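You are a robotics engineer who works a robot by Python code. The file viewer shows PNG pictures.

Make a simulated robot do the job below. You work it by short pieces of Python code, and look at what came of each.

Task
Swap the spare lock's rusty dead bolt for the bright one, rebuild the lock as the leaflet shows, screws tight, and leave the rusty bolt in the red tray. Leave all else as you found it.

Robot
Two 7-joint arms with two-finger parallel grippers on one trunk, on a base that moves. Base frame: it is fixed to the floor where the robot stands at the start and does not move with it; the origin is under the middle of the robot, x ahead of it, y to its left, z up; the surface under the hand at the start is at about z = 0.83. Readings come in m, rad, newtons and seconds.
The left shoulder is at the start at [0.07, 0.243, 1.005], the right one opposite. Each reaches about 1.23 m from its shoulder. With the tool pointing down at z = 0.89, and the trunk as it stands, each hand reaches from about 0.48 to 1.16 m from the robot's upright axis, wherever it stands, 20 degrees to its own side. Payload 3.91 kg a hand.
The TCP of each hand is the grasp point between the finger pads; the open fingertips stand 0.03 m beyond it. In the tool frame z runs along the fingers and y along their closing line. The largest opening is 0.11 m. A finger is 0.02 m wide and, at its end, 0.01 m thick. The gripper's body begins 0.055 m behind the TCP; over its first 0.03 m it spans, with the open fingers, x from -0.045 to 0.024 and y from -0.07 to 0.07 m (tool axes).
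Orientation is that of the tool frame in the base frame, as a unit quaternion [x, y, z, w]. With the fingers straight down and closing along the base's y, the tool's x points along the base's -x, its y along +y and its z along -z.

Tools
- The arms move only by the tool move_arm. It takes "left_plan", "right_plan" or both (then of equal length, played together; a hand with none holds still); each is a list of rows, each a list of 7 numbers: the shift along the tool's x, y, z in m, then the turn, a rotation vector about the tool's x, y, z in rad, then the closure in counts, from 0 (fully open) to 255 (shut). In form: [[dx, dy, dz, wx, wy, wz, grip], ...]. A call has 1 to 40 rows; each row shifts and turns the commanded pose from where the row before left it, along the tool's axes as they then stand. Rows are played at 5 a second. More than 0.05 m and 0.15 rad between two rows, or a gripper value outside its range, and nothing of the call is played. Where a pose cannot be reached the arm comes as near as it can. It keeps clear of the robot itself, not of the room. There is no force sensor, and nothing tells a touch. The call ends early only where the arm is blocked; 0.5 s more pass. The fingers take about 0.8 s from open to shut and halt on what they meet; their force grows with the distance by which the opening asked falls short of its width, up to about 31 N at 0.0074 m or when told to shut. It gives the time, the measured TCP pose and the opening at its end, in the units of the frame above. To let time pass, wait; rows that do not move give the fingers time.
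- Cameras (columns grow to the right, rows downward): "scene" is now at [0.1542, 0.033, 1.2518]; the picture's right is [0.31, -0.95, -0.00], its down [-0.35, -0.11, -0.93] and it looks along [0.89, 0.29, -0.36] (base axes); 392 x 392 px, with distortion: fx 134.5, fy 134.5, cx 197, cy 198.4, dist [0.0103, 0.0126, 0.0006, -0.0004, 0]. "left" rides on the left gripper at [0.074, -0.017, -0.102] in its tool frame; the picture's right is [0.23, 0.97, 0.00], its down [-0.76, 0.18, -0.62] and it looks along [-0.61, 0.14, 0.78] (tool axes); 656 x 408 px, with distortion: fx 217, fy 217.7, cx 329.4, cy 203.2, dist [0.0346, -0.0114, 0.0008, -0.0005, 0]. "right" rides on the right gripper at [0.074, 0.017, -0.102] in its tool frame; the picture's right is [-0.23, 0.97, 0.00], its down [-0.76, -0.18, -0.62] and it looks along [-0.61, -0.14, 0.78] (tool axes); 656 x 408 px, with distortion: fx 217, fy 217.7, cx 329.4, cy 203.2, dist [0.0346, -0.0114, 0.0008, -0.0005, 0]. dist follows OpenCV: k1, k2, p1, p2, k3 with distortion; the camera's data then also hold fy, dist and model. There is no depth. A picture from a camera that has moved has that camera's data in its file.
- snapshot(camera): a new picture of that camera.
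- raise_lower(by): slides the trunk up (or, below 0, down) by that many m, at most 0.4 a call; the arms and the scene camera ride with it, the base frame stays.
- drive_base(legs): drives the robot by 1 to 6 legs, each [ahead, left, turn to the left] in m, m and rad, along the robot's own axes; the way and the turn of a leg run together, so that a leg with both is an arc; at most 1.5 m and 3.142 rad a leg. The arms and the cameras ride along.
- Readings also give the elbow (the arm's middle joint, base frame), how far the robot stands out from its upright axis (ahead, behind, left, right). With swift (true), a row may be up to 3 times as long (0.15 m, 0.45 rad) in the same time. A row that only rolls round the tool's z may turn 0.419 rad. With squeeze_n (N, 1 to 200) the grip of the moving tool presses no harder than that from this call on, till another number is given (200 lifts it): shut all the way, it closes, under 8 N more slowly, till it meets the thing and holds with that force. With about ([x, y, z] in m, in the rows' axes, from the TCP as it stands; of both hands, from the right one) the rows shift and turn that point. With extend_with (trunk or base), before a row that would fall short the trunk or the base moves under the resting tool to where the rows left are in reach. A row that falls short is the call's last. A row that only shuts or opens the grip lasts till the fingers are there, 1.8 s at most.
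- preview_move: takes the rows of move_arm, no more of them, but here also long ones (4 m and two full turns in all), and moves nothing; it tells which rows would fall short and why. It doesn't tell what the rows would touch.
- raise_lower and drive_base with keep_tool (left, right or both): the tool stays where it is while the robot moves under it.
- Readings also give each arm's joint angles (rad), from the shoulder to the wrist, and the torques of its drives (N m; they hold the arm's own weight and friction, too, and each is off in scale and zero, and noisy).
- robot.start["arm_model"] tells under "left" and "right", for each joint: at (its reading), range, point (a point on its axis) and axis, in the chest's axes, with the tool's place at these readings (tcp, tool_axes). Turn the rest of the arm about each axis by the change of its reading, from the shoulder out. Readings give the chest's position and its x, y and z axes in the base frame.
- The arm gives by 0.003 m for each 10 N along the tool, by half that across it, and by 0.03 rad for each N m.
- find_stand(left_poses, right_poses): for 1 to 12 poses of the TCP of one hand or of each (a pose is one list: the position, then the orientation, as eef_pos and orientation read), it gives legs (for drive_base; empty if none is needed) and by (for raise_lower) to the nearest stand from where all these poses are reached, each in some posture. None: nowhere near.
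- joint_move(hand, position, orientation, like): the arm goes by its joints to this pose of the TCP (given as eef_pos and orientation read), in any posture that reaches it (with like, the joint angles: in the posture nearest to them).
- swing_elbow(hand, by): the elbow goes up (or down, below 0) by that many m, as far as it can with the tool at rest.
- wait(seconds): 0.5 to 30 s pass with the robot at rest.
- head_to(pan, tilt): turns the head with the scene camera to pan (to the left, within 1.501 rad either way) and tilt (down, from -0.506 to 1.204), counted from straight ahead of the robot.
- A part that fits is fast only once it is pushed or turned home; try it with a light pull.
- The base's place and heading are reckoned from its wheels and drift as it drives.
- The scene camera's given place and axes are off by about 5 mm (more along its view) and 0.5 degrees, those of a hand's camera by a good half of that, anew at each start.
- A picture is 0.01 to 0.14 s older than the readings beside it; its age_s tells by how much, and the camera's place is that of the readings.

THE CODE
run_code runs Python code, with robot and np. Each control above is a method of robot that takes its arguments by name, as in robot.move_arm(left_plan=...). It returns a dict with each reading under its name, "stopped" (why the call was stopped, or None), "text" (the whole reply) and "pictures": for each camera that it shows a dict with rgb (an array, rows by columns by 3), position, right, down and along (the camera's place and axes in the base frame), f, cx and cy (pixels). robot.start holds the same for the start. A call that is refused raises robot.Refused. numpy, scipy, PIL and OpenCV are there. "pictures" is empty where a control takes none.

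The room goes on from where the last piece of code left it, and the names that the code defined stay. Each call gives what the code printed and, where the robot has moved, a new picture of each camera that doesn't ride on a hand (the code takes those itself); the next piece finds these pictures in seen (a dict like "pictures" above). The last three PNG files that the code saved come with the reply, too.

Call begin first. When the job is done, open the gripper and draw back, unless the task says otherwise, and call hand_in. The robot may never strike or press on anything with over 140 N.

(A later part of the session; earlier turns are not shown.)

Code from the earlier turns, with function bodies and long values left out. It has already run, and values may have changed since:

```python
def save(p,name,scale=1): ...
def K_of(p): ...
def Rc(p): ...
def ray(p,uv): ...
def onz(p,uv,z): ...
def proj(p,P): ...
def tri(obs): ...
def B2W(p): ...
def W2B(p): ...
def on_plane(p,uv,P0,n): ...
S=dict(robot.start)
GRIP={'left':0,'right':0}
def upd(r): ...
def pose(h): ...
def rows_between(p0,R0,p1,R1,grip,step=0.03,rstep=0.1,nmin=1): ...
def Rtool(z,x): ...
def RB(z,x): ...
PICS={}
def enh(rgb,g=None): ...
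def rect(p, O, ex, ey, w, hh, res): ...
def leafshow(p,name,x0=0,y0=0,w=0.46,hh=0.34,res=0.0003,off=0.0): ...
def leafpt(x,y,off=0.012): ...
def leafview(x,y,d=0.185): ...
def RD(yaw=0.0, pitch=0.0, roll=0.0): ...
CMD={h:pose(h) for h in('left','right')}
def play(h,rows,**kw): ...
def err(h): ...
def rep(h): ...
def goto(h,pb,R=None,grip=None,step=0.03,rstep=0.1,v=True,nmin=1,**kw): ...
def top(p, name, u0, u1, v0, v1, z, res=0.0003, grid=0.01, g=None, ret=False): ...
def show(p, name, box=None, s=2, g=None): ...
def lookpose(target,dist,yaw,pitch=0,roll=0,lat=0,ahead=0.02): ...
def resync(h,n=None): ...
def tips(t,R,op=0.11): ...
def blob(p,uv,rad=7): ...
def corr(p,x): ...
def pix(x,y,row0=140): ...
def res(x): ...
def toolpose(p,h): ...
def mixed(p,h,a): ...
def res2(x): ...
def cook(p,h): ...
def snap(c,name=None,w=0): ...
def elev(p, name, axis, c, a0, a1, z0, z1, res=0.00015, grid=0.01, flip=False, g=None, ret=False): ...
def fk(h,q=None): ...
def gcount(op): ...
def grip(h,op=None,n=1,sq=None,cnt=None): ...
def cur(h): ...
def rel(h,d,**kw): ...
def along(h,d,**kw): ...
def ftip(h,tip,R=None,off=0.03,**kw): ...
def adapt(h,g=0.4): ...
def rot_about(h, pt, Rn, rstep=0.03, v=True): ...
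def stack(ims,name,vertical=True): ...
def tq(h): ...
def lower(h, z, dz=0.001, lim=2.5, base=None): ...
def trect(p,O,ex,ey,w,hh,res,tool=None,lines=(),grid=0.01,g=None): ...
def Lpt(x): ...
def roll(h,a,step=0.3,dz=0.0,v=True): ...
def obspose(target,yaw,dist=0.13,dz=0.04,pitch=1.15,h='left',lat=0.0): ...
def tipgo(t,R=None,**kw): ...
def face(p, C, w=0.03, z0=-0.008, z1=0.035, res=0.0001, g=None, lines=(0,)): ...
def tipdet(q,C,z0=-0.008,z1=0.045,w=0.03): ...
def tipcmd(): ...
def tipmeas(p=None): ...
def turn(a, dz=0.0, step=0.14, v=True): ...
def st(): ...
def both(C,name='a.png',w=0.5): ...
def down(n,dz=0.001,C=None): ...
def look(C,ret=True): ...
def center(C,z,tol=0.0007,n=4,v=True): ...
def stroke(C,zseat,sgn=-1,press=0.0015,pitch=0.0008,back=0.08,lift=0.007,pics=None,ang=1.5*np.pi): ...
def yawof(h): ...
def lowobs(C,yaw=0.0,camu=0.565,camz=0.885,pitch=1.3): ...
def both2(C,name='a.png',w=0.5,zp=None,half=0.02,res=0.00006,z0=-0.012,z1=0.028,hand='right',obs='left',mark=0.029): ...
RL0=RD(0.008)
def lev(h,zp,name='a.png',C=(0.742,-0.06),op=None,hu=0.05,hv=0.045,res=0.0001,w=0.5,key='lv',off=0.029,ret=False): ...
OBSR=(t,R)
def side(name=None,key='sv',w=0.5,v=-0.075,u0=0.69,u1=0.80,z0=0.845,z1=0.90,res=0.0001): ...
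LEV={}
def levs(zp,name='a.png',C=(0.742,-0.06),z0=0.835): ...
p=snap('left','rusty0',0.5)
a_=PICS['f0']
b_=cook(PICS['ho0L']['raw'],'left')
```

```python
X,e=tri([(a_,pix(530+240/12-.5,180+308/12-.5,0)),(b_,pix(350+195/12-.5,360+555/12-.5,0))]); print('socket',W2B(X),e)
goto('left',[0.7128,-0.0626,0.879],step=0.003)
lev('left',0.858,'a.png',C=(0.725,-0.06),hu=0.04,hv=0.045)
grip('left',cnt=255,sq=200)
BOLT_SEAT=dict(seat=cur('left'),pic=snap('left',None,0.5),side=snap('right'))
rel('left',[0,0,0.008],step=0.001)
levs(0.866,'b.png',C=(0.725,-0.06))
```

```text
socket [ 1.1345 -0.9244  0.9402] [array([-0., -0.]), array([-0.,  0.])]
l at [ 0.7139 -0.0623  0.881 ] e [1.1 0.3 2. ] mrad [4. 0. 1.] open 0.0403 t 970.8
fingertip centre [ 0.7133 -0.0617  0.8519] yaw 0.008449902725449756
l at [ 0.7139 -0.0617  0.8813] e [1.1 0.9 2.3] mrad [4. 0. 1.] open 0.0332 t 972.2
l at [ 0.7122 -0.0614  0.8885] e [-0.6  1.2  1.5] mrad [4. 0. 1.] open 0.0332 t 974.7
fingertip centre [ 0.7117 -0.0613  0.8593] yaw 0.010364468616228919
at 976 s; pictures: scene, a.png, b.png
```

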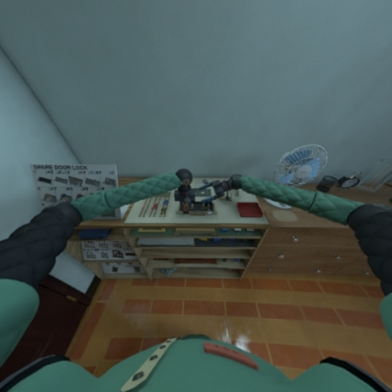

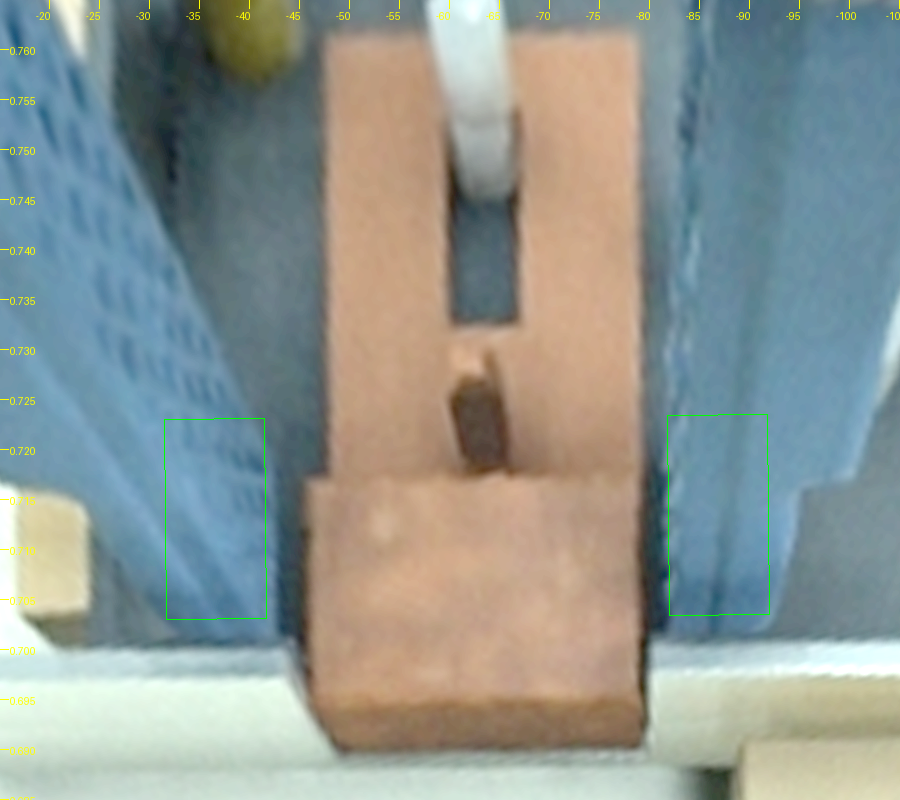

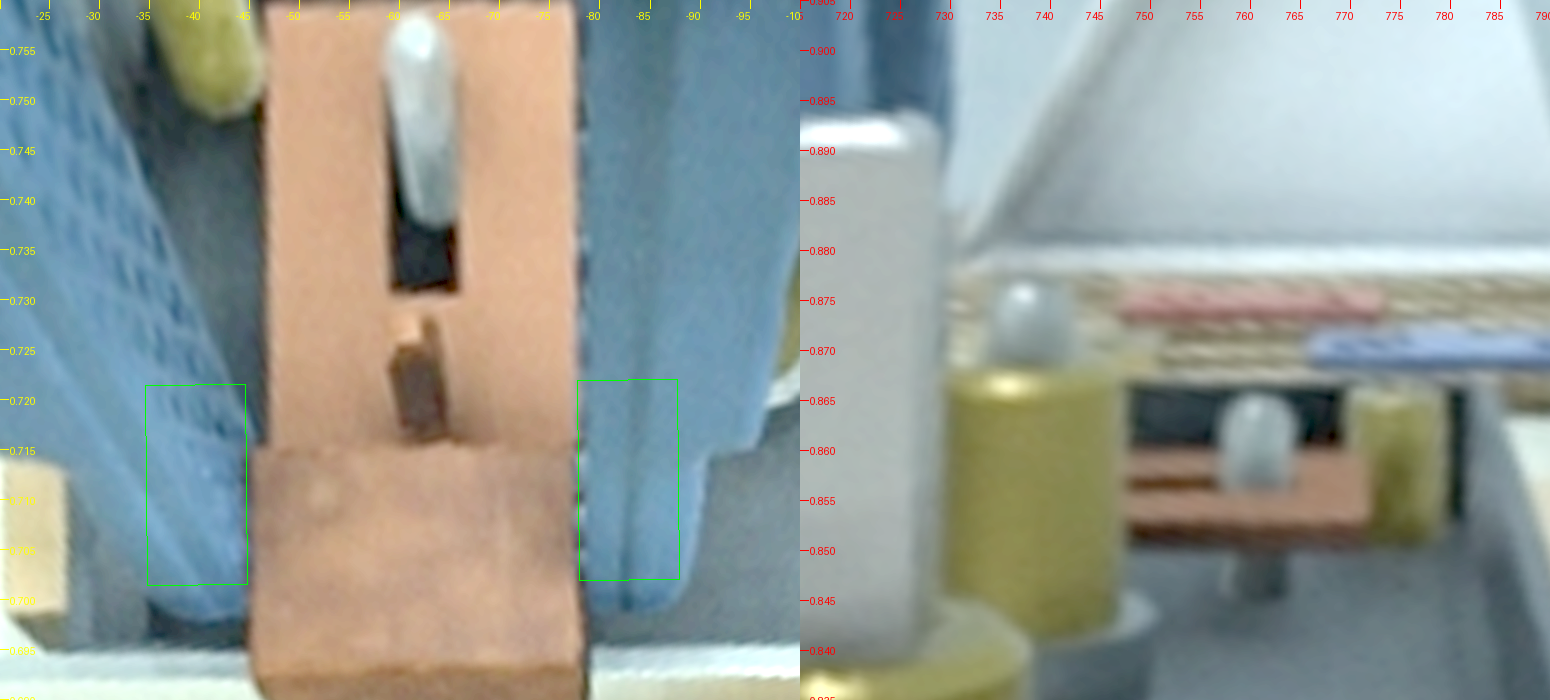

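```python
rel('left',[0,0,0.016],step=0.002); BOLT_SEAT['up']=(snap('left',None,0.5),snap('right'),cur('left'))
rel('left',[0,0,0.06],step=0.012)
rel('right',[-0.02,-0.08,0.10])
goto('right',[0.50,-0.62,1.10],RD(0)); print(fk('right')[3:6])
goto('left',[0.715,-0.45,0.965],step=0.03); adapt('left'); print(fk('left')[3:6])
p=snap('left',None,0.5); top(p,'a.png',0.63,0.83,-0.56,-0.35,0.85,0.00025); show(p,'b.png')
```

```text
l at [ 0.7125 -0.0614  0.904 ] e [-0.3  1.2  1. ] mrad [4. 0. 3.] open 0.0332 t 977.8
l at [ 0.7121 -0.0618  0.9633] e [-0.7  0.8  0.3] mrad [4. 0. 3.] open 0.0332 t 979.7
r at [ 0.7541 -0.2519  1.0323] e [-0.2  1.3 -1. ] mrad [ 0.  0. -1.] open 0.1098 t 981.2
r at [ 0.5006 -0.6203  1.0991] e [ 0.6 -0.3 -0.9] mrad [ 3. -7. -5.] open 0.1098 t 985.6
[[ 0.0957 -0.9197  1.2059]
 [ 0.2377 -0.844   1.2377]
 [ 0.4892 -0.6231  1.2944]]
l at [ 0.7123 -0.4496  0.9669] e [-2.7  0.4  1.9] mrad [1. 3. 1.] open 0.0332 t 988.6
[[ 0.5917  0.0304  1.0968]
 [ 0.6515 -0.1216  1.1116]
 [ 0.7023 -0.4533  1.1623]]
at 989 s; pictures: scene, a.png, b.png
```

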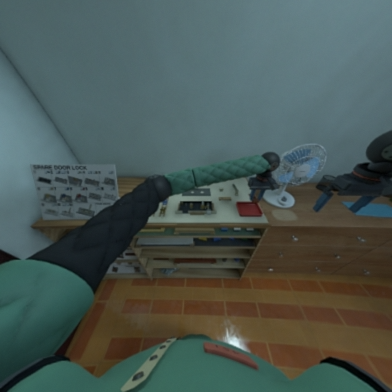

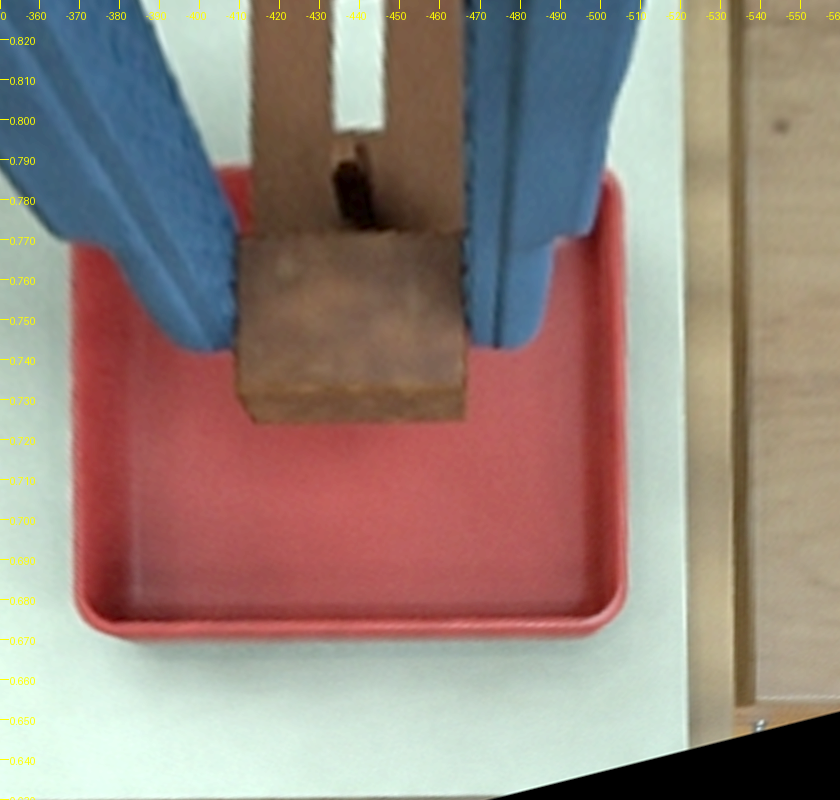

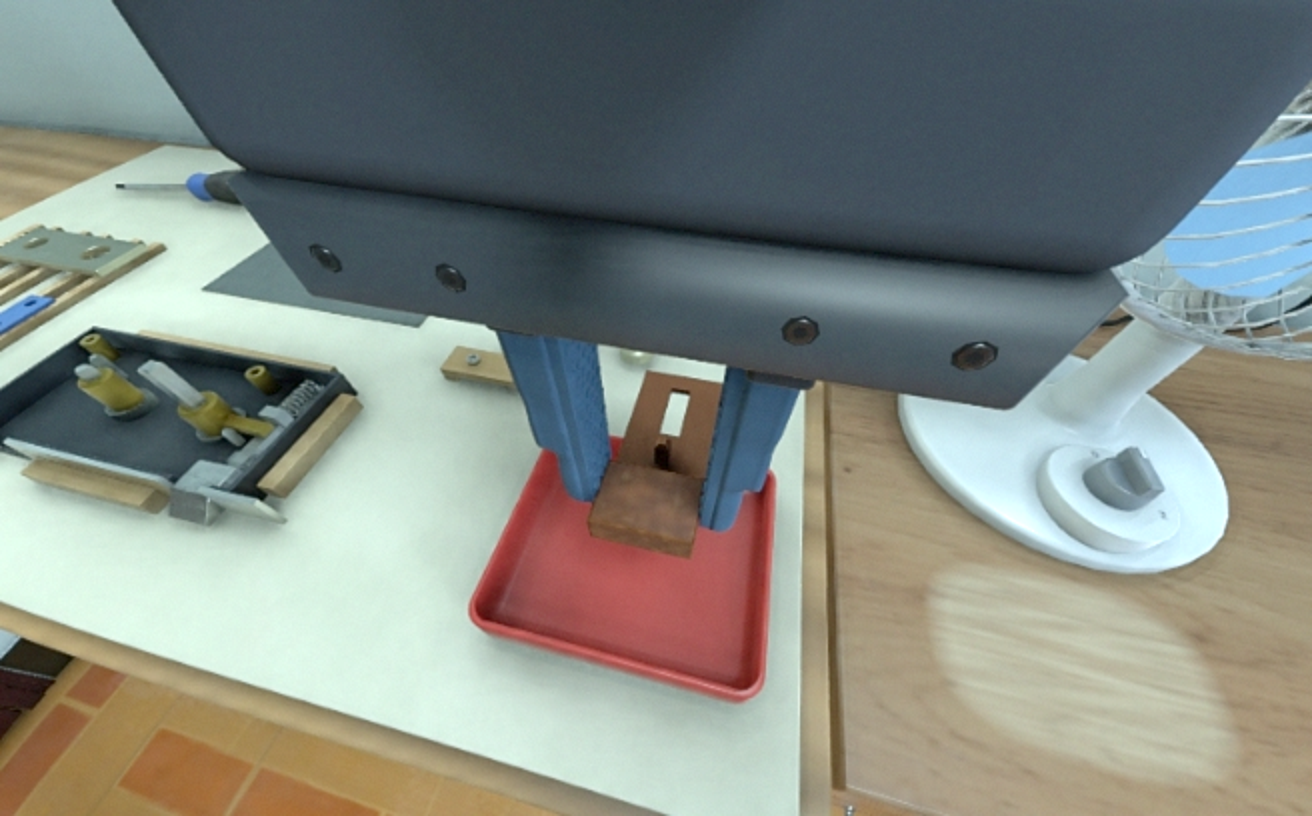

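```python
goto('left',[0.7085,-0.439,0.885],step=0.01)
lower('left',0.872,lim=1.8,base=0.3)
rel('left',[0,0,0.001])
grip('left',0.048)
rel('left',[0,0,0.09],step=0.012); adapt('left')
p=snap('left','tray1',0.5); top(p,'a.png',0.63,0.83,-0.56,-0.35,0.85,0.00025)
goto('left',[0.97,-0.19,0.97],RD(0.4),grip=gcount(0.07)); adapt('left')
goto('left',[1.0,-0.205,0.93],RD(0.6)); p=snap('left','nb1',0.5); top(p,'b.png',0.96,1.08,-0.26,-0.14,0.842,0.00012,0.005); print(W2B(p['position']))
```

```text
l at [ 0.7082 -0.4376  0.8839] e [-0.3  1.4 -1.1] mrad [0. 2. 0.] open 0.0332 t 991.3
  cmd 0.8840 meas 0.8828 [-1.2  1.2 -1.2] [0. 2. 0.] [51.41 17.86  5.77 -0.03]
  cmd 0.8830 meas 0.8818 [ 1.   1.8 -1.2] [0. 2. 0.] [50.55 17.88  5.86 -0.02]
  cmd 0.8820 meas 0.8814 [ 0.8  1.7 -0.6] [0. 2. 0.] [50.04 17.86  4.86 -0.2 ]
  cmd 0.8810 meas 0.8814 [0.8 1.8 0.4] [0. 2. 0.] [49.04 16.16  4.74 -0.15]
  cmd 0.8800 meas 0.8814 [0.8 2.2 1.4] [ 0. -0.  0.] [46.92 15.12  5.1  -0.39]
  cmd 0.8790 meas 0.8813 [0.8 2.2 2.3] [ 2. -1.  0.] [45.9  13.84  3.75  0.06]
l at [ 0.7093 -0.4369  0.8813] e [0.8 2.1 1.3] mrad [2. 1. 0.] open 0.0332 t 995.0
l at [ 0.709  -0.4382  0.8786] e [ 0.5  0.8 -1.4] mrad [ 2. -1.  0.] open 0.0484 t 996.0
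l at [ 0.7091 -0.4382  0.969 ] e [ 0.6  0.8 -1. ] mrad [ 2. -1.  0.] open 0.0484 t 997.9
l at [ 0.9705 -0.1897  0.9704] e [0.5 0.3 0.4] mrad [-2. -2.  1.] open 0.0701 t 1002.1
l at [ 1.0027 -0.2046  0.9296] e [ 2.7  0.4 -0.4] mrad [-0.  2. -1.] open 0.0701 t 1003.0
[ 0.9526 -0.2573  1.0316]
at 1003 s; pictures: scene, a.png, b.png
```

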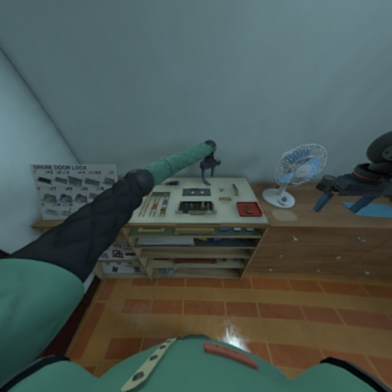

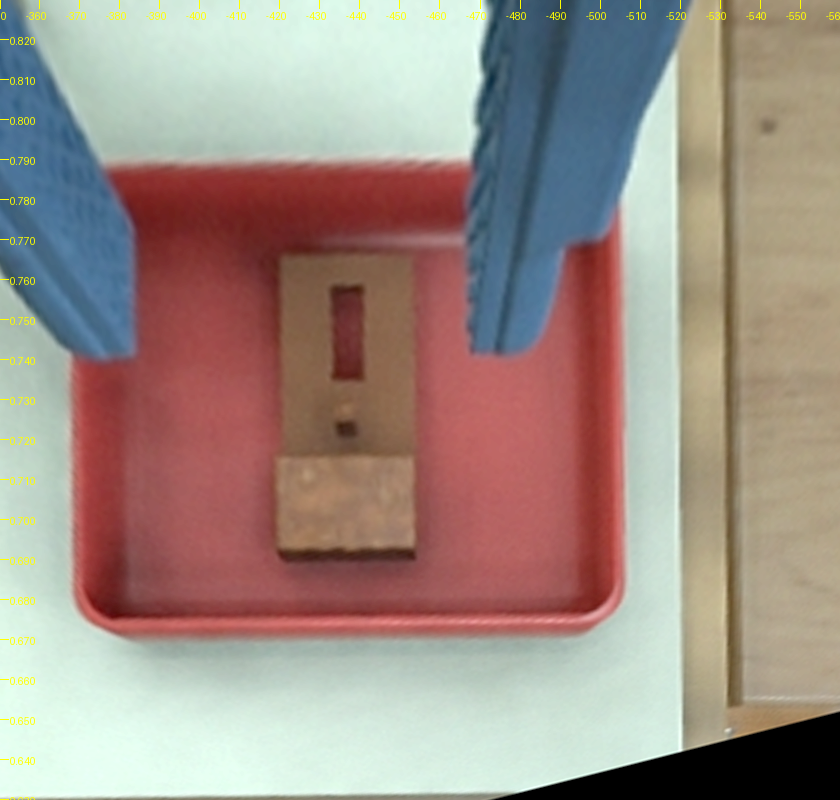

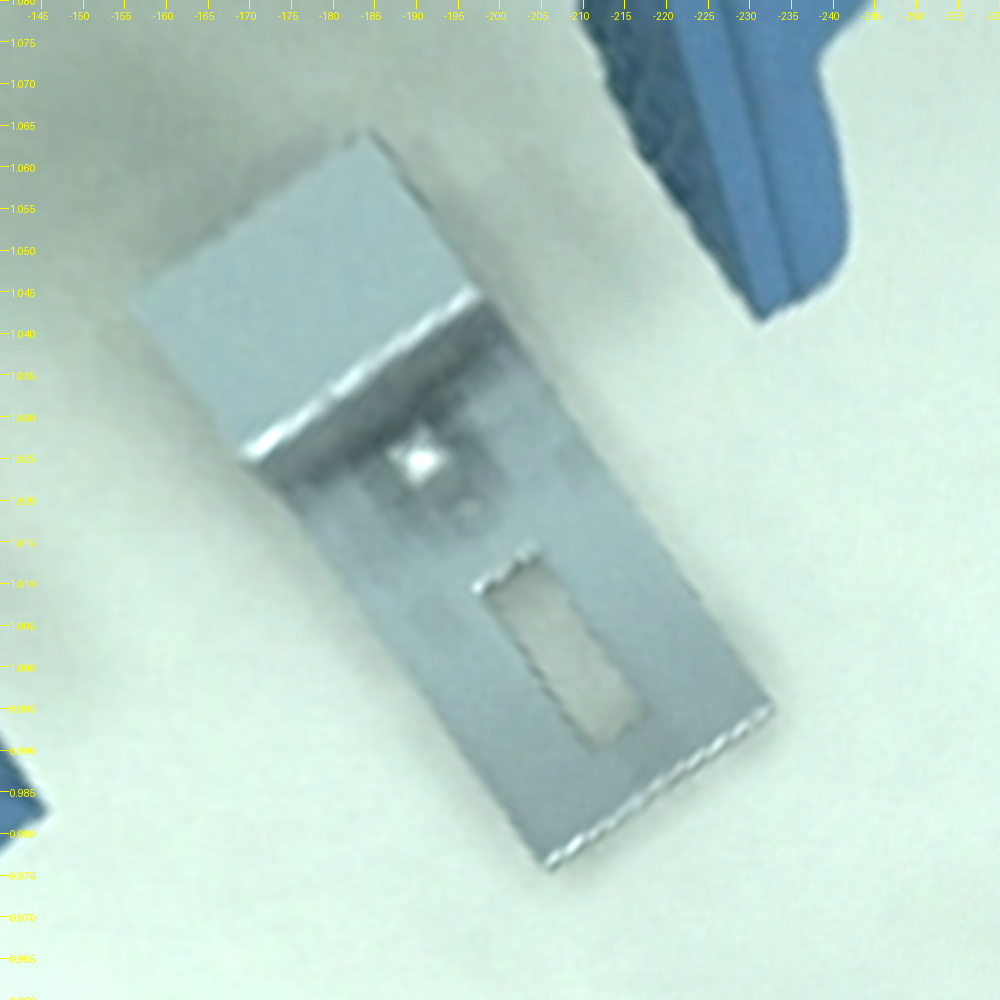

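```python
Rnb=RD(0.608)
goto('left',[1.0315,-0.1876,0.92],Rnb,grip=gcount(0.044),step=0.01); adapt('left')
goto('left',[1.0315,-0.1876,0.890],step=0.006)
lev('left',0.853,'a.png',C=(1.02,-0.195),hu=0.05,hv=0.05)
p0,R0=CMD['left']; rows=[[0,0,-0.08,0,0,0,GRIP['left']]]; pa=p0+np.array([0,0,0.08])
pb=B2W([0.86,-0.12,0.98]); rows+=rows_between(pa,R0,pb,RD(-1.2),GRIP['left'],0.1,0.4)+rows_between(pb,RD(-1.2),B2W([0.715,-0.062,0.95]),RD(-3.134),GRIP['left'],0.1,0.4)
print(robot.preview_move(left_plan=rows)['text'],S['left_joint angles'])
```

```text
l at [ 1.032  -0.1883  0.9186] e [ 0.5 -0.7 -1.4] mrad [ 1.  4. -2.] open 0.0445 t 1004.6
l at [ 1.0309 -0.188   0.8888] e [-0.6 -0.4 -1.2] mrad [ 3.  1. -1.] open 0.0445 t 1006.2
fingertip centre [ 1.0301 -0.1879  0.8598] yaw 0.606758864021838
every row is in reach [1.37, 0.009, -1.321, 0.67, 1.251, -1.559, 1.239]
at 1007 s; pictures: scene, a.png
```

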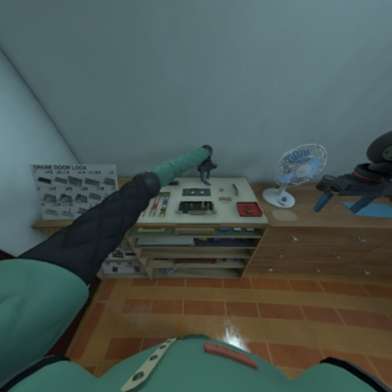

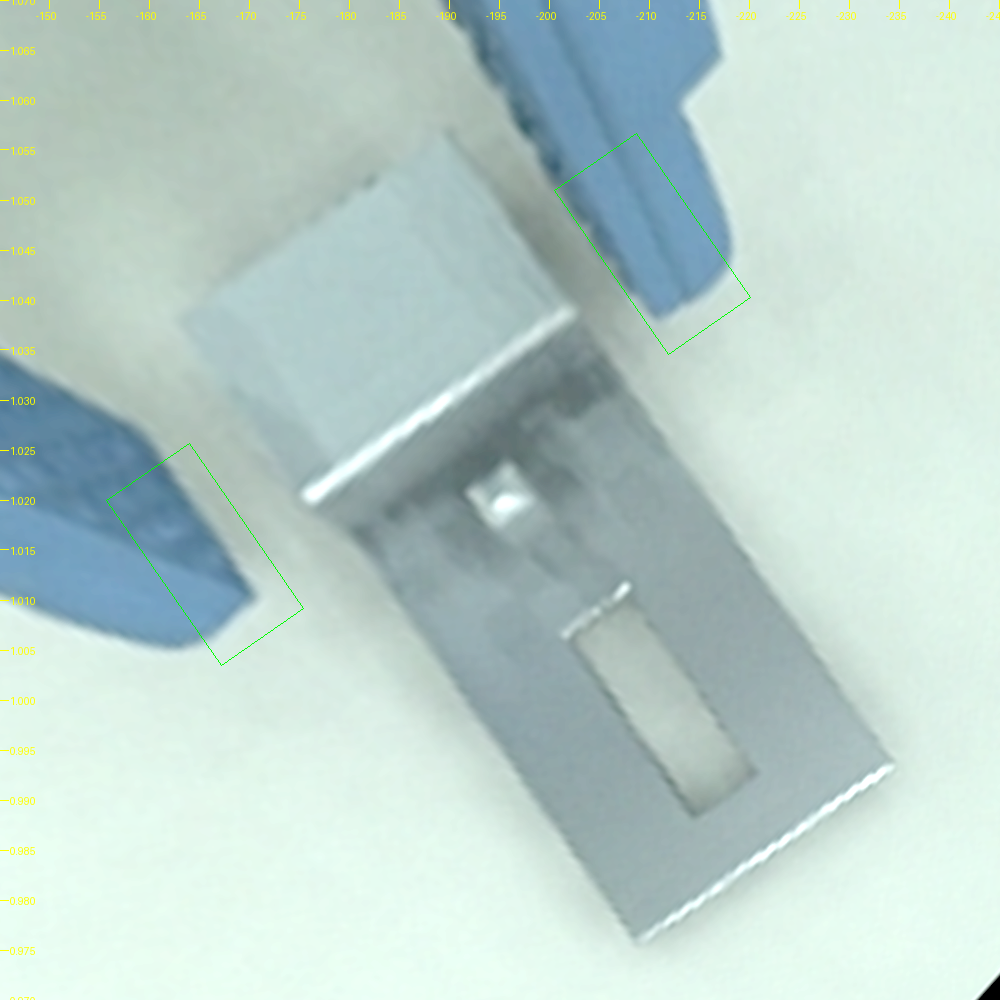

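```python
rel('left',[0.0019,0.0003,-0.0135],step=0.003)
grip('left',cnt=255,sq=200)
rel('left',[0,0,0.02],step=0.004)
rel('left',[-0.03,0,0.06],step=0.015)
goto('left',[0.86,-0.12,0.98],RD(-1.2),rstep=0.12)
RB180=RD(-np.pi+0.008)
goto('left',[0.7145,-0.062,0.96],RB180,rstep=0.12); adapt('left'); print(S['left_joint angles'],fk('left')[3:6])
t,R=OBSR
goto('right',[0.70,-0.42,1.06],RD(1.0,0.6))
goto('right',t+[0,-0.03,0.03],R); adapt('right'); goto('right',t+[0,-0.01,0],R,step=0.01)
goto('left',[0.7145,-0.062,0.925],step=0.01); adapt('left')
lev('left',0.862,'a.png',C=(0.735,-0.06),hu=0.06,hv=0.045); side('b.png',u0=0.68,u1=0.80,z0=0.84,z1=0.92,v=-0.0615)
```

```text
l at [ 1.0337 -0.1872  0.8765] e [0.3 0.1 0. ] mrad [ 3.  1. -1.] open 0.0445 t 1008.1
l at [ 1.0338 -0.1871  0.8764] e [ 0.4  0.2 -0.1] mrad [ 1.  1. -1.] open 0.0331 t 1008.8
l at [ 1.0352 -0.1864  0.8968] e [1.8 0.9 0.3] mrad [-1.  0.  3.] open 0.0331 t 1010.4
l at [ 1.0036 -0.1867  0.9554] e [ 0.2  0.6 -1.1] mrad [-1. -2. -1.] open 0.0331 t 1011.7
l at [ 0.8609 -0.1186  0.9819] e [0.9 1.4 1.9] mrad [0. 0. 1.] open 0.0331 t 1015.3
l at [ 0.7149 -0.0609  0.9599] e [ 0.4  1.1 -0.1] mrad [ 2. -0. -3.] open 0.0331 t 1019.1
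[1.408, 0.634, -1.461, 1.906, 1.443, -1.623, -1.878] [[ 0.5155  0.3985  1.1374]
 [ 0.6     0.2579  1.1412]
 [ 0.7049 -0.0644  1.1586]]
r at [ 0.6998 -0.422   1.0559] e [-0.2 -2.  -4.1] mrad [-4. -3.  1.] open 0.1098 t 1022.0
r at [ 0.7726 -0.2017  0.9644] e [-1.2  1.   0.4] mrad [ 6. -5.  4.] open 0.1098 t 1024.4
r at [ 0.7744 -0.1826  0.9325] e [ 0.6  0.1 -1.5] mrad [-0. -3.  3.] open 0.1098 t 1025.6
l at [ 0.7134 -0.0617  0.9253] e [-1.1  0.3  0.3] mrad [1. 2. 3.] open 0.0331 t 1026.7
fingertip centre [ 0.7137 -0.0612  0.8961] yaw -3.1340224040061053
at 1028 s; pictures: scene, a.png, b.png
```

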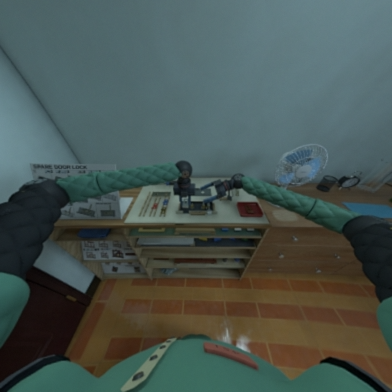

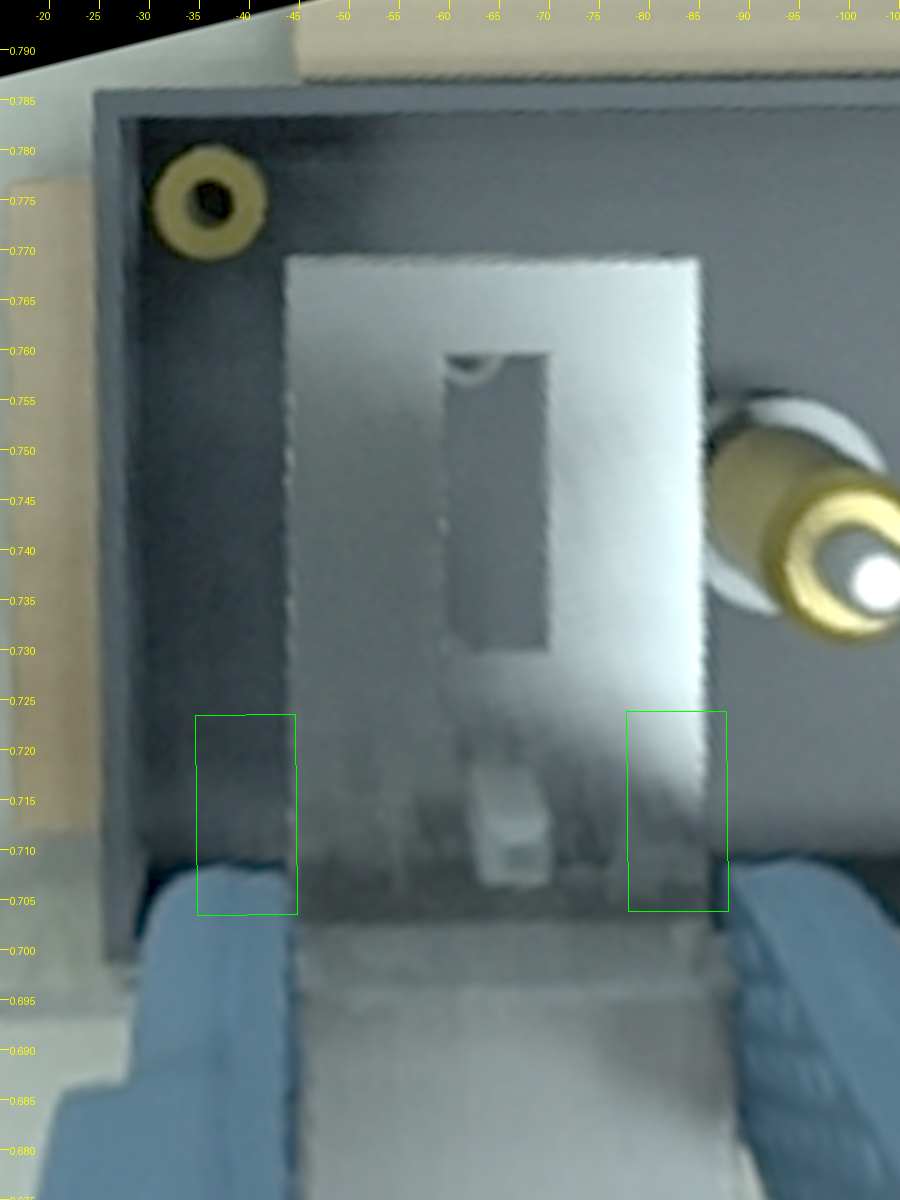

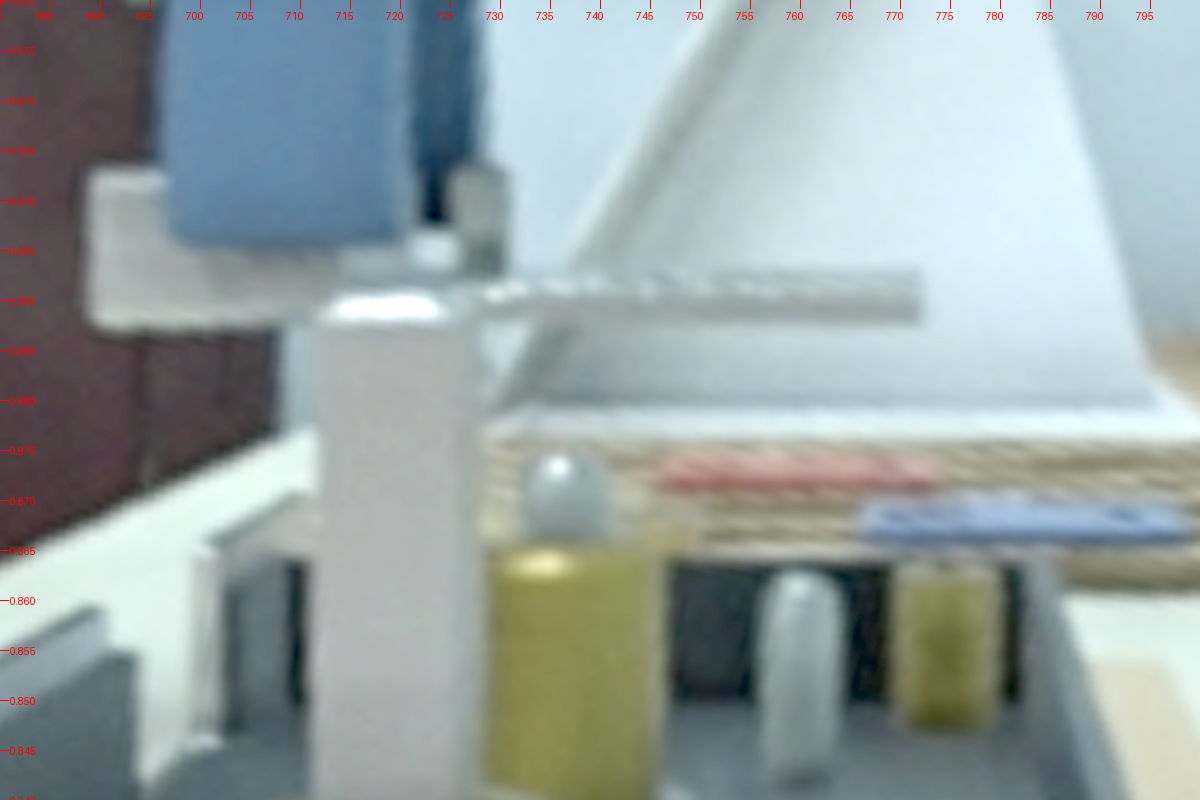

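```python
rel('left',[0.001,0,-0.0215],step=0.004)
lev('left',0.866,'a.png',C=(0.735,-0.06),hu=0.06,hv=0.045); side('b.png',u0=0.68,u1=0.80,z0=0.84,z1=0.90,v=-0.0615)
```

```text
l at [ 0.7154 -0.0617  0.9028] e [ 0.3  0.2 -0.8] mrad [1. 1. 2.] open 0.0331 t 1029.2
fingertip centre [ 0.7151 -0.0617  0.8743] yaw -3.134377490131356
at 1030 s; pictures: scene, a.png, b.png
```

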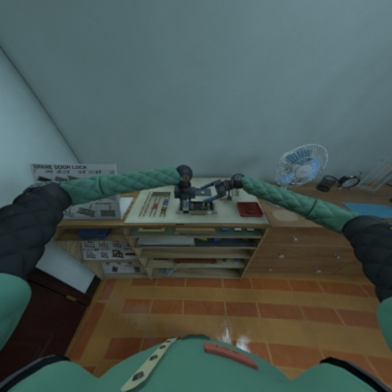

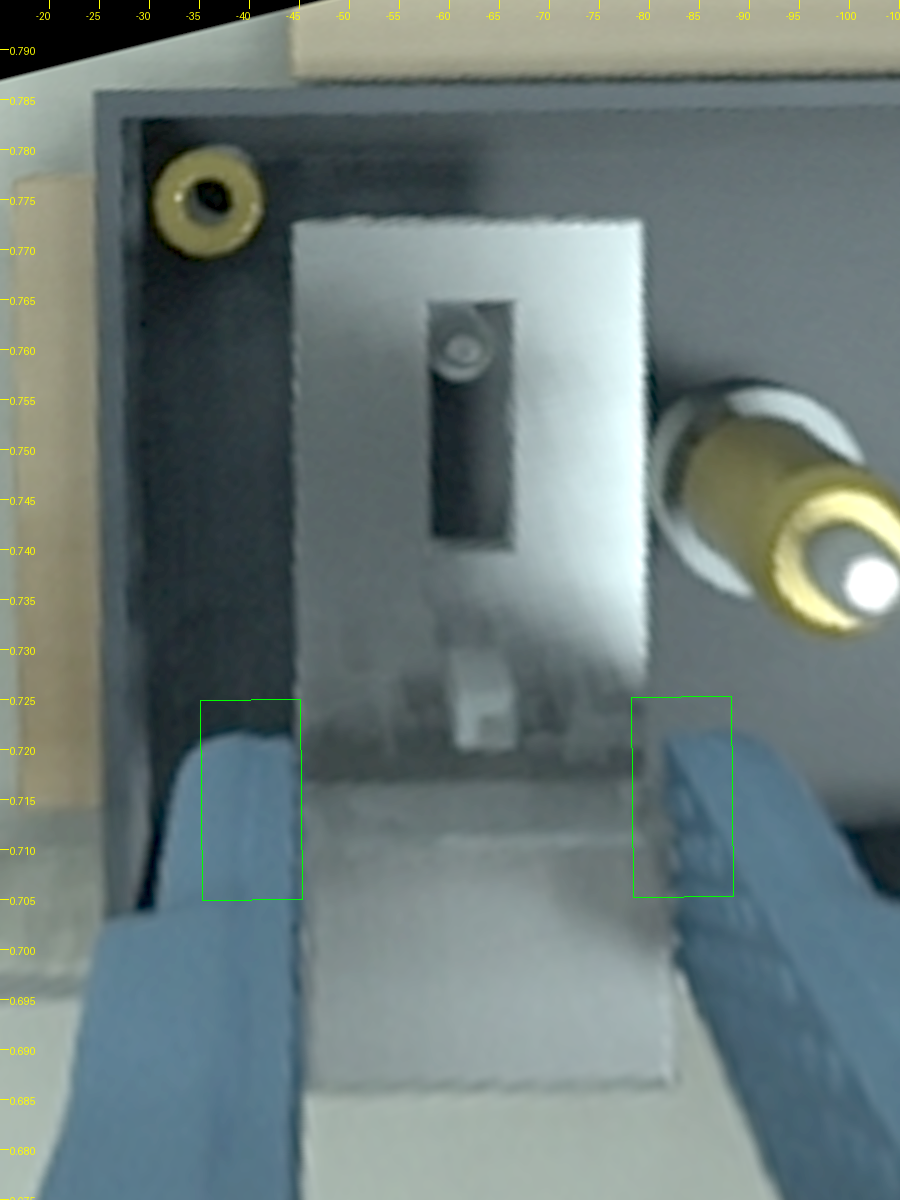

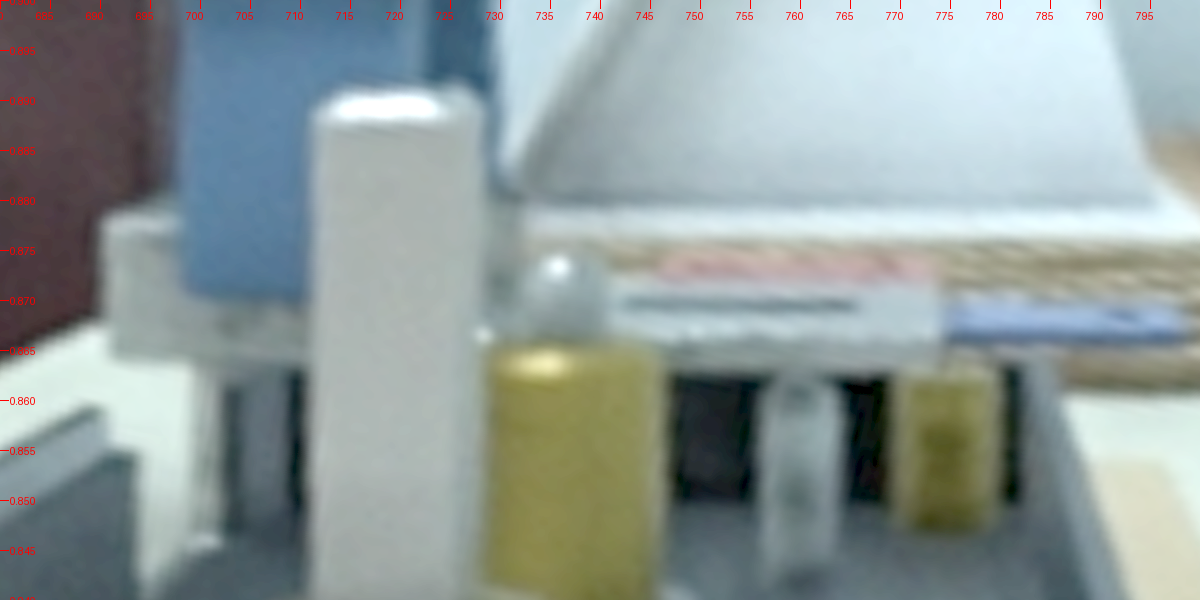

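```python
rel('left',[0,0.0002,-0.001])
hit=lower('left',0.877,dz=0.0015,lim=2.2,base=-0.2)
lev('left',0.847,'a.png',C=(0.735,-0.06),hu=0.06,hv=0.045); side('b.png',u0=0.68,u1=0.80,z0=0.83,z1=0.89,v=-0.0615)
```

```text
l at [ 0.7148 -0.0617  0.9026] e [-0.2 -0.  -0. ] mrad [1. 1. 2.] open 0.0331 t 1030.6
  cmd 0.9011 meas 0.9001 [ 0.1 -1.1 -1. ] [1. 1. 2.] [47.31 19.33  3.01 -0.02]
  cmd 0.8996 meas 0.8992 [ 0.7 -0.  -0.4] [1. 1. 2.] [47.05 19.09  3.44 -0.04]
  cmd 0.8981 meas 0.8984 [1.  0.3 0.3] [1. 1. 2.] [45.96 18.29  3.2  -0.33]
  cmd 0.8966 meas 0.8970 [ 0.1 -1.5  0.4] [1. 1. 2.] [47.89 19.11  3.25 -0.19]
  cmd 0.8951 meas 0.8955 [0.5 0.3 0.4] [1. 1. 2.] [46.96 18.32  3.34 -0.04]
  cmd 0.8936 meas 0.8955 [0.4 0.5 1.9] [1. 1. 2.] [46.89 19.04  3.66 -0.34]
  cmd 0.8921 meas 0.8922 [ 1.2 -0.8  0.1] [1. 1. 2.] [46.74 18.65  4.06 -0.1 ]
  cmd 0.8906 meas 0.8909 [-0.1 -0.6  0.3] [1. 1. 2.] [46.68 18.6   3.76 -0.22]
  cmd 0.8891 meas 0.8891 [ 0.2  0.  -0. ] [1. 1. 2.] [46.81 18.33  3.76 -0.35]
  cmd 0.8876 meas 0.8873 [-0.3 -0.7 -0.3] [1. 1. 2.] [46.82 18.35  3.19 -0.43]
  cmd 0.8861 meas 0.8856 [-0.3  0.3 -0.5] [1. 1. 2.] [47.81 18.91  3.81 -0.29]
  cmd 0.8846 meas 0.8844 [ 1.2 -0.1 -0.2] [1. 1. 2.] [47.87 18.71  3.89 -0.1 ]
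  cmd 0.8831 meas 0.8837 [ 1.4 -0.7  0.6] [1. 1. 2.] [46.97 18.91  4.23 -0.02]
  cmd 0.8816 meas 0.8805 [ 1.2  0.3 -1.1] [1. 1. 2.] [47.19 19.08  3.95  0.03]
  cmd 0.8801 meas 0.8805 [1.2 0.3 0.4] [1. 1. 2.] [48.19 18.89  4.08  0.06]
  cmd 0.8786 meas 0.8797 [0.6 0.4 1.1] [ 1.  1. -0.] [47.73 19.39  4.18 -0.1 ]
  cmd 0.8771 meas 0.8796 [0.7 0.2 2.5] [ 0. -3.  2.] [43.64 17.36  3.57  0.38]
fingertip centre [ 0.7159 -0.0617  0.8505] yaw -3.131919942521915
at 1041 s; pictures: scene, a.png, b.png
```

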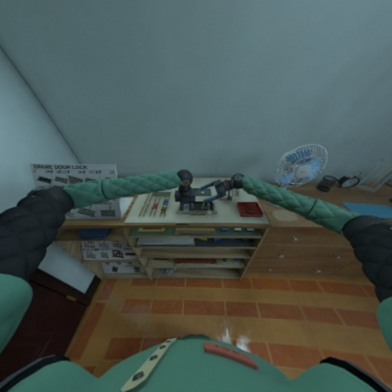

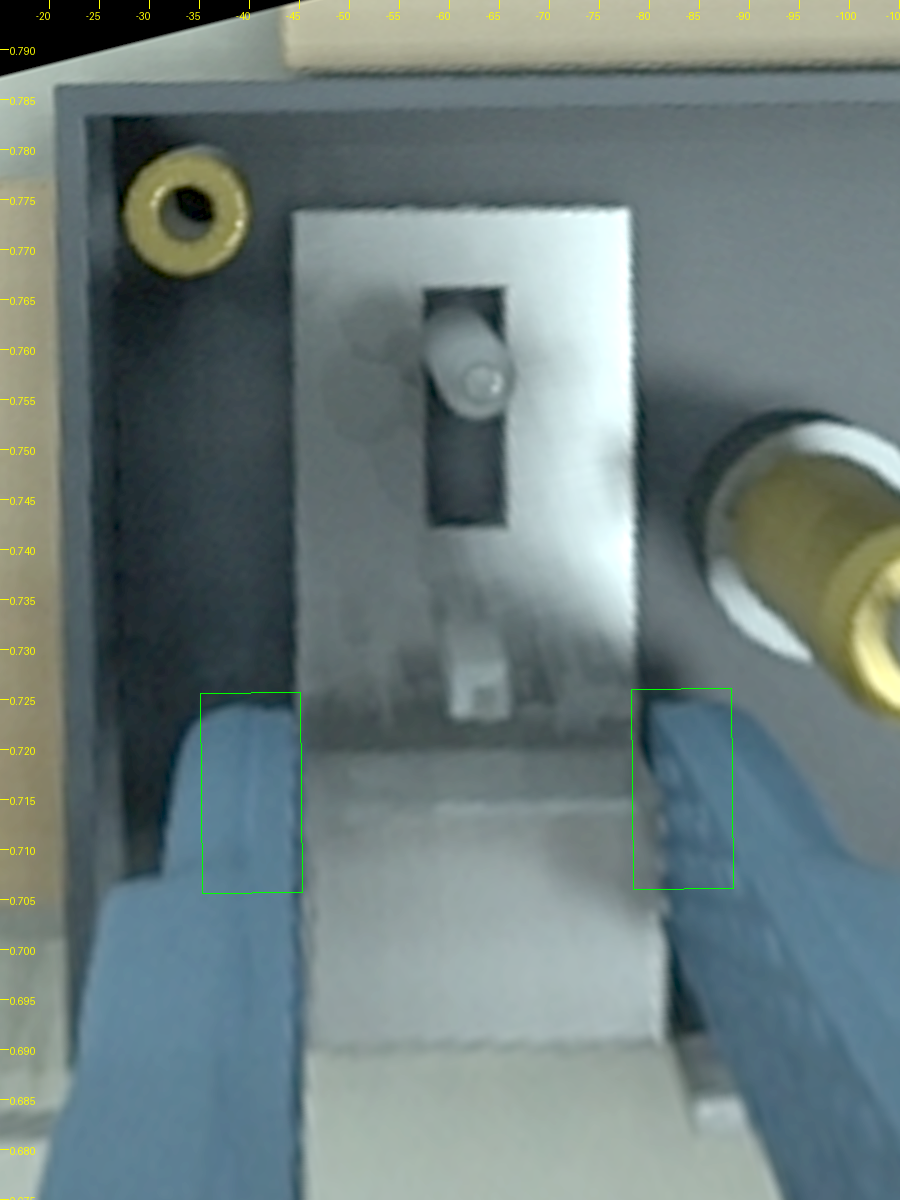

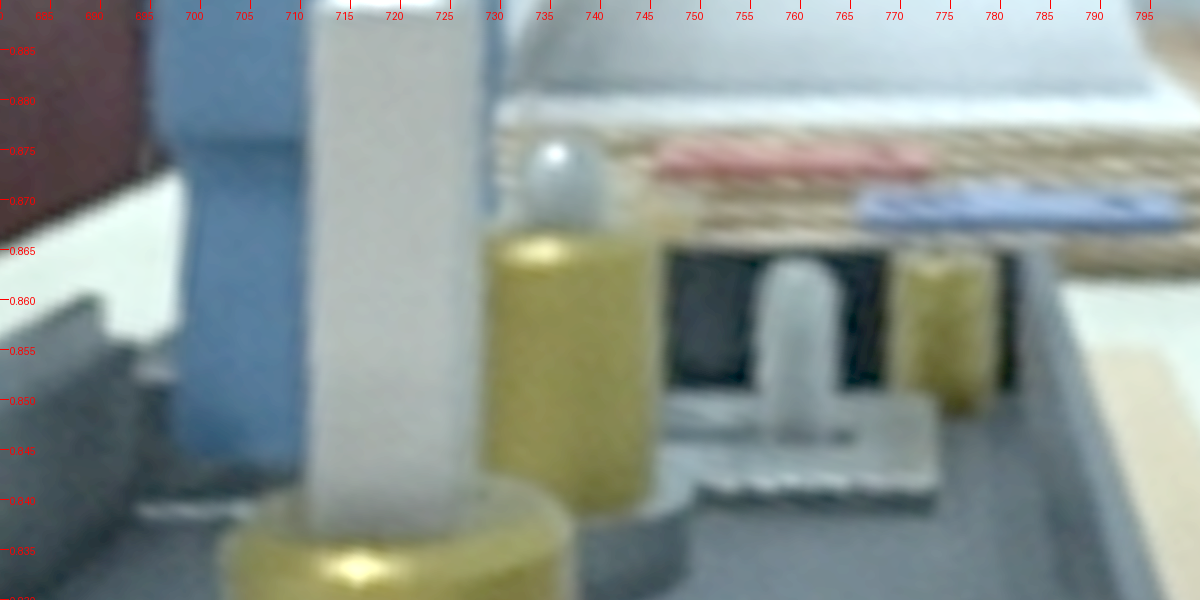

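```python
rel('left',[0,0,0.002])
rel('left',[-0.0018,0.0003,0],nmin=2)
lev('left',0.847,'a.png',C=(0.735,-0.06),hu=0.06,hv=0.045)
```

```text
l at [ 0.7158 -0.0613  0.8796] e [0.8 0.4 0.5] mrad [ 1. -1.  2.] open 0.0331 t 1041.1
l at [ 0.7147 -0.0623  0.8789] e [ 1.4 -0.9 -0.2] mrad [ 0. -3.  2.] open 0.0331 t 1041.9
fingertip centre [ 0.7137 -0.0621  0.8499] yaw -3.1315106821659264
at 1043 s; pictures: scene, a.png
```

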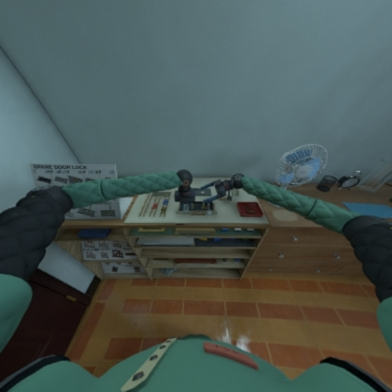

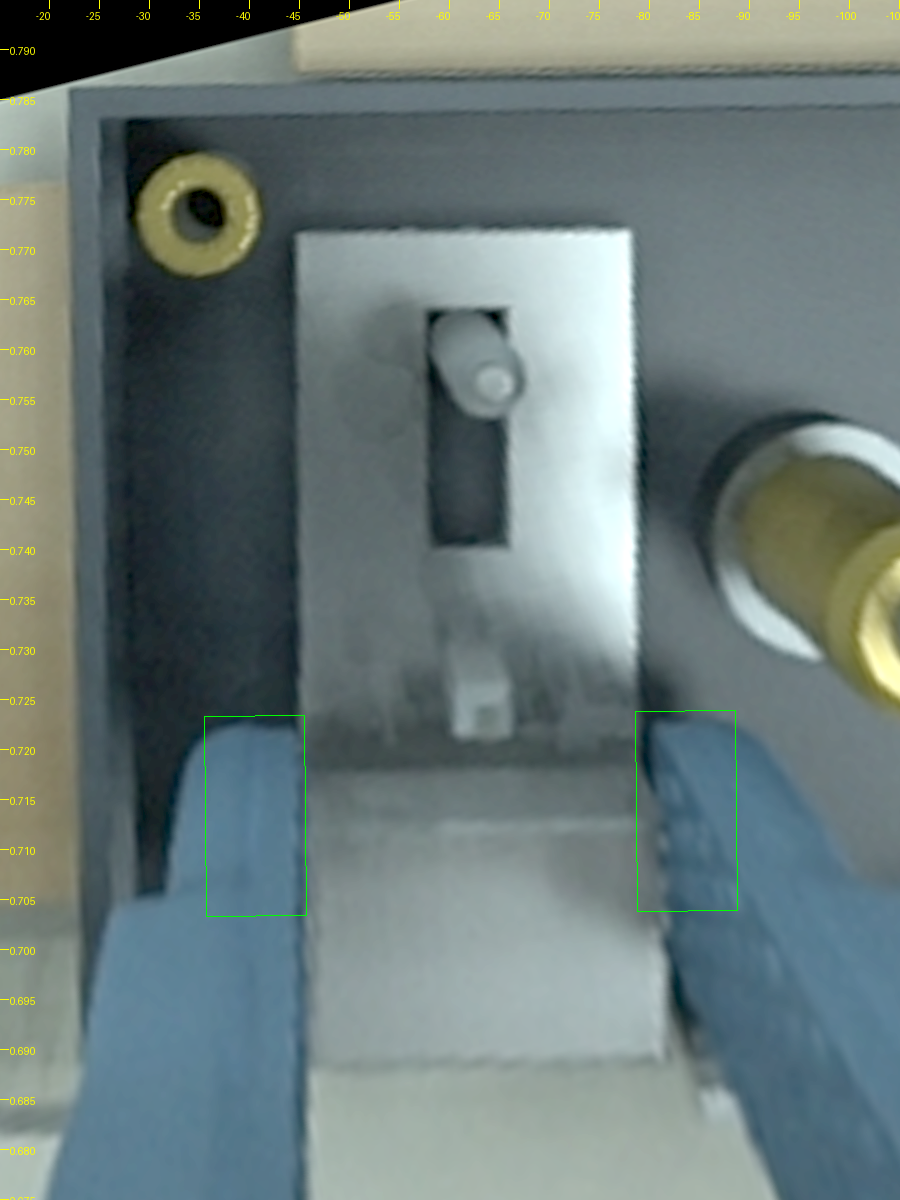

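```python
grip('left',0.039)
rel('left',[0,0,0.025],step=0.005); rel('left',[0,0,0.06],step=0.02)
goto('left',[0.745,-0.03,0.97],RD(-1.56),rstep=0.14); goto('left',[0.755,-0.05,0.96],RL0,rstep=0.14,grip=gcount(0.07)); adapt('left')
goto('left',[0.757,-0.05,0.925],step=0.01); adapt('left')
p=snap('left','bright0',0.5); stack([top(x,None,0.685,0.795,-0.10,-0.015,0.847,0.00012,0.005,g=0.6,ret=True) for x in(PICS['rusty0'],p)],'a.png',False)
rel('left',[0,0,0.025])
goto('left',[0.7215,0.0768,0.94],grip=gcount(0.037)); adapt('left')
goto('left',[0.7215,0.0768,0.91],step=0.01); adapt('left')
goto('left',[0.7215,0.0768,0.884],step=0.005)
lev('left',0.850,'b.png',C=(0.712,0.075),hu=0.04,hv=0.035,res=0.0001)
```

```text
l at [ 0.7146 -0.0617  0.8785] e [ 1.4 -0.4 -0.6] mrad [ 1. -1.  2.] open 0.0382 t 1043.3
l at [ 0.715  -0.0618  0.9061] e [ 1.8 -0.4  2. ] mrad [ 1. -1.  2.] open 0.0382 t 1044.8
l at [ 0.715  -0.06    0.9636] e [ 1.7  1.4 -0.5] mrad [ 1. -1.  2.] open 0.0382 t 1046.0
l at [ 0.7454 -0.0302  0.9692] e [ 0.4 -0.2 -0.8] mrad [-3.  0. -3.] open 0.0382 t 1048.8
l at [ 0.7556 -0.049   0.9602] e [0.6 1.  0.2] mrad [ 2. -2.  3.] open 0.0705 t 1051.7
l at [ 0.7571 -0.0497  0.9229] e [ 0.1  0.3 -2.1] mrad [ 1. -1. -2.] open 0.0705 t 1052.8
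l at [ 0.7588 -0.0485  0.9505] e [1.7 1.4 1.3] mrad [ 1. -1. -1.] open 0.0705 t 1054.1
l at [0.7212 0.0781 0.9411] e [-0.3  1.3  1.1] mrad [-8. -2.  1.] open 0.0375 t 1056.1
l at [0.7212 0.0751 0.9099] e [-0.3 -1.7 -0.1] mrad [-4.  1.  0.] open 0.0375 t 1057.3
l at [0.7229 0.0754 0.8853] e [ 1.4 -1.4  1.3] mrad [-3.  1.  0.] open 0.0375 t 1059.0
fingertip centre [0.7227 0.0754 0.8564] yaw 0.006632304468205984
at 1059 s; pictures: scene, a.png, b.png
```

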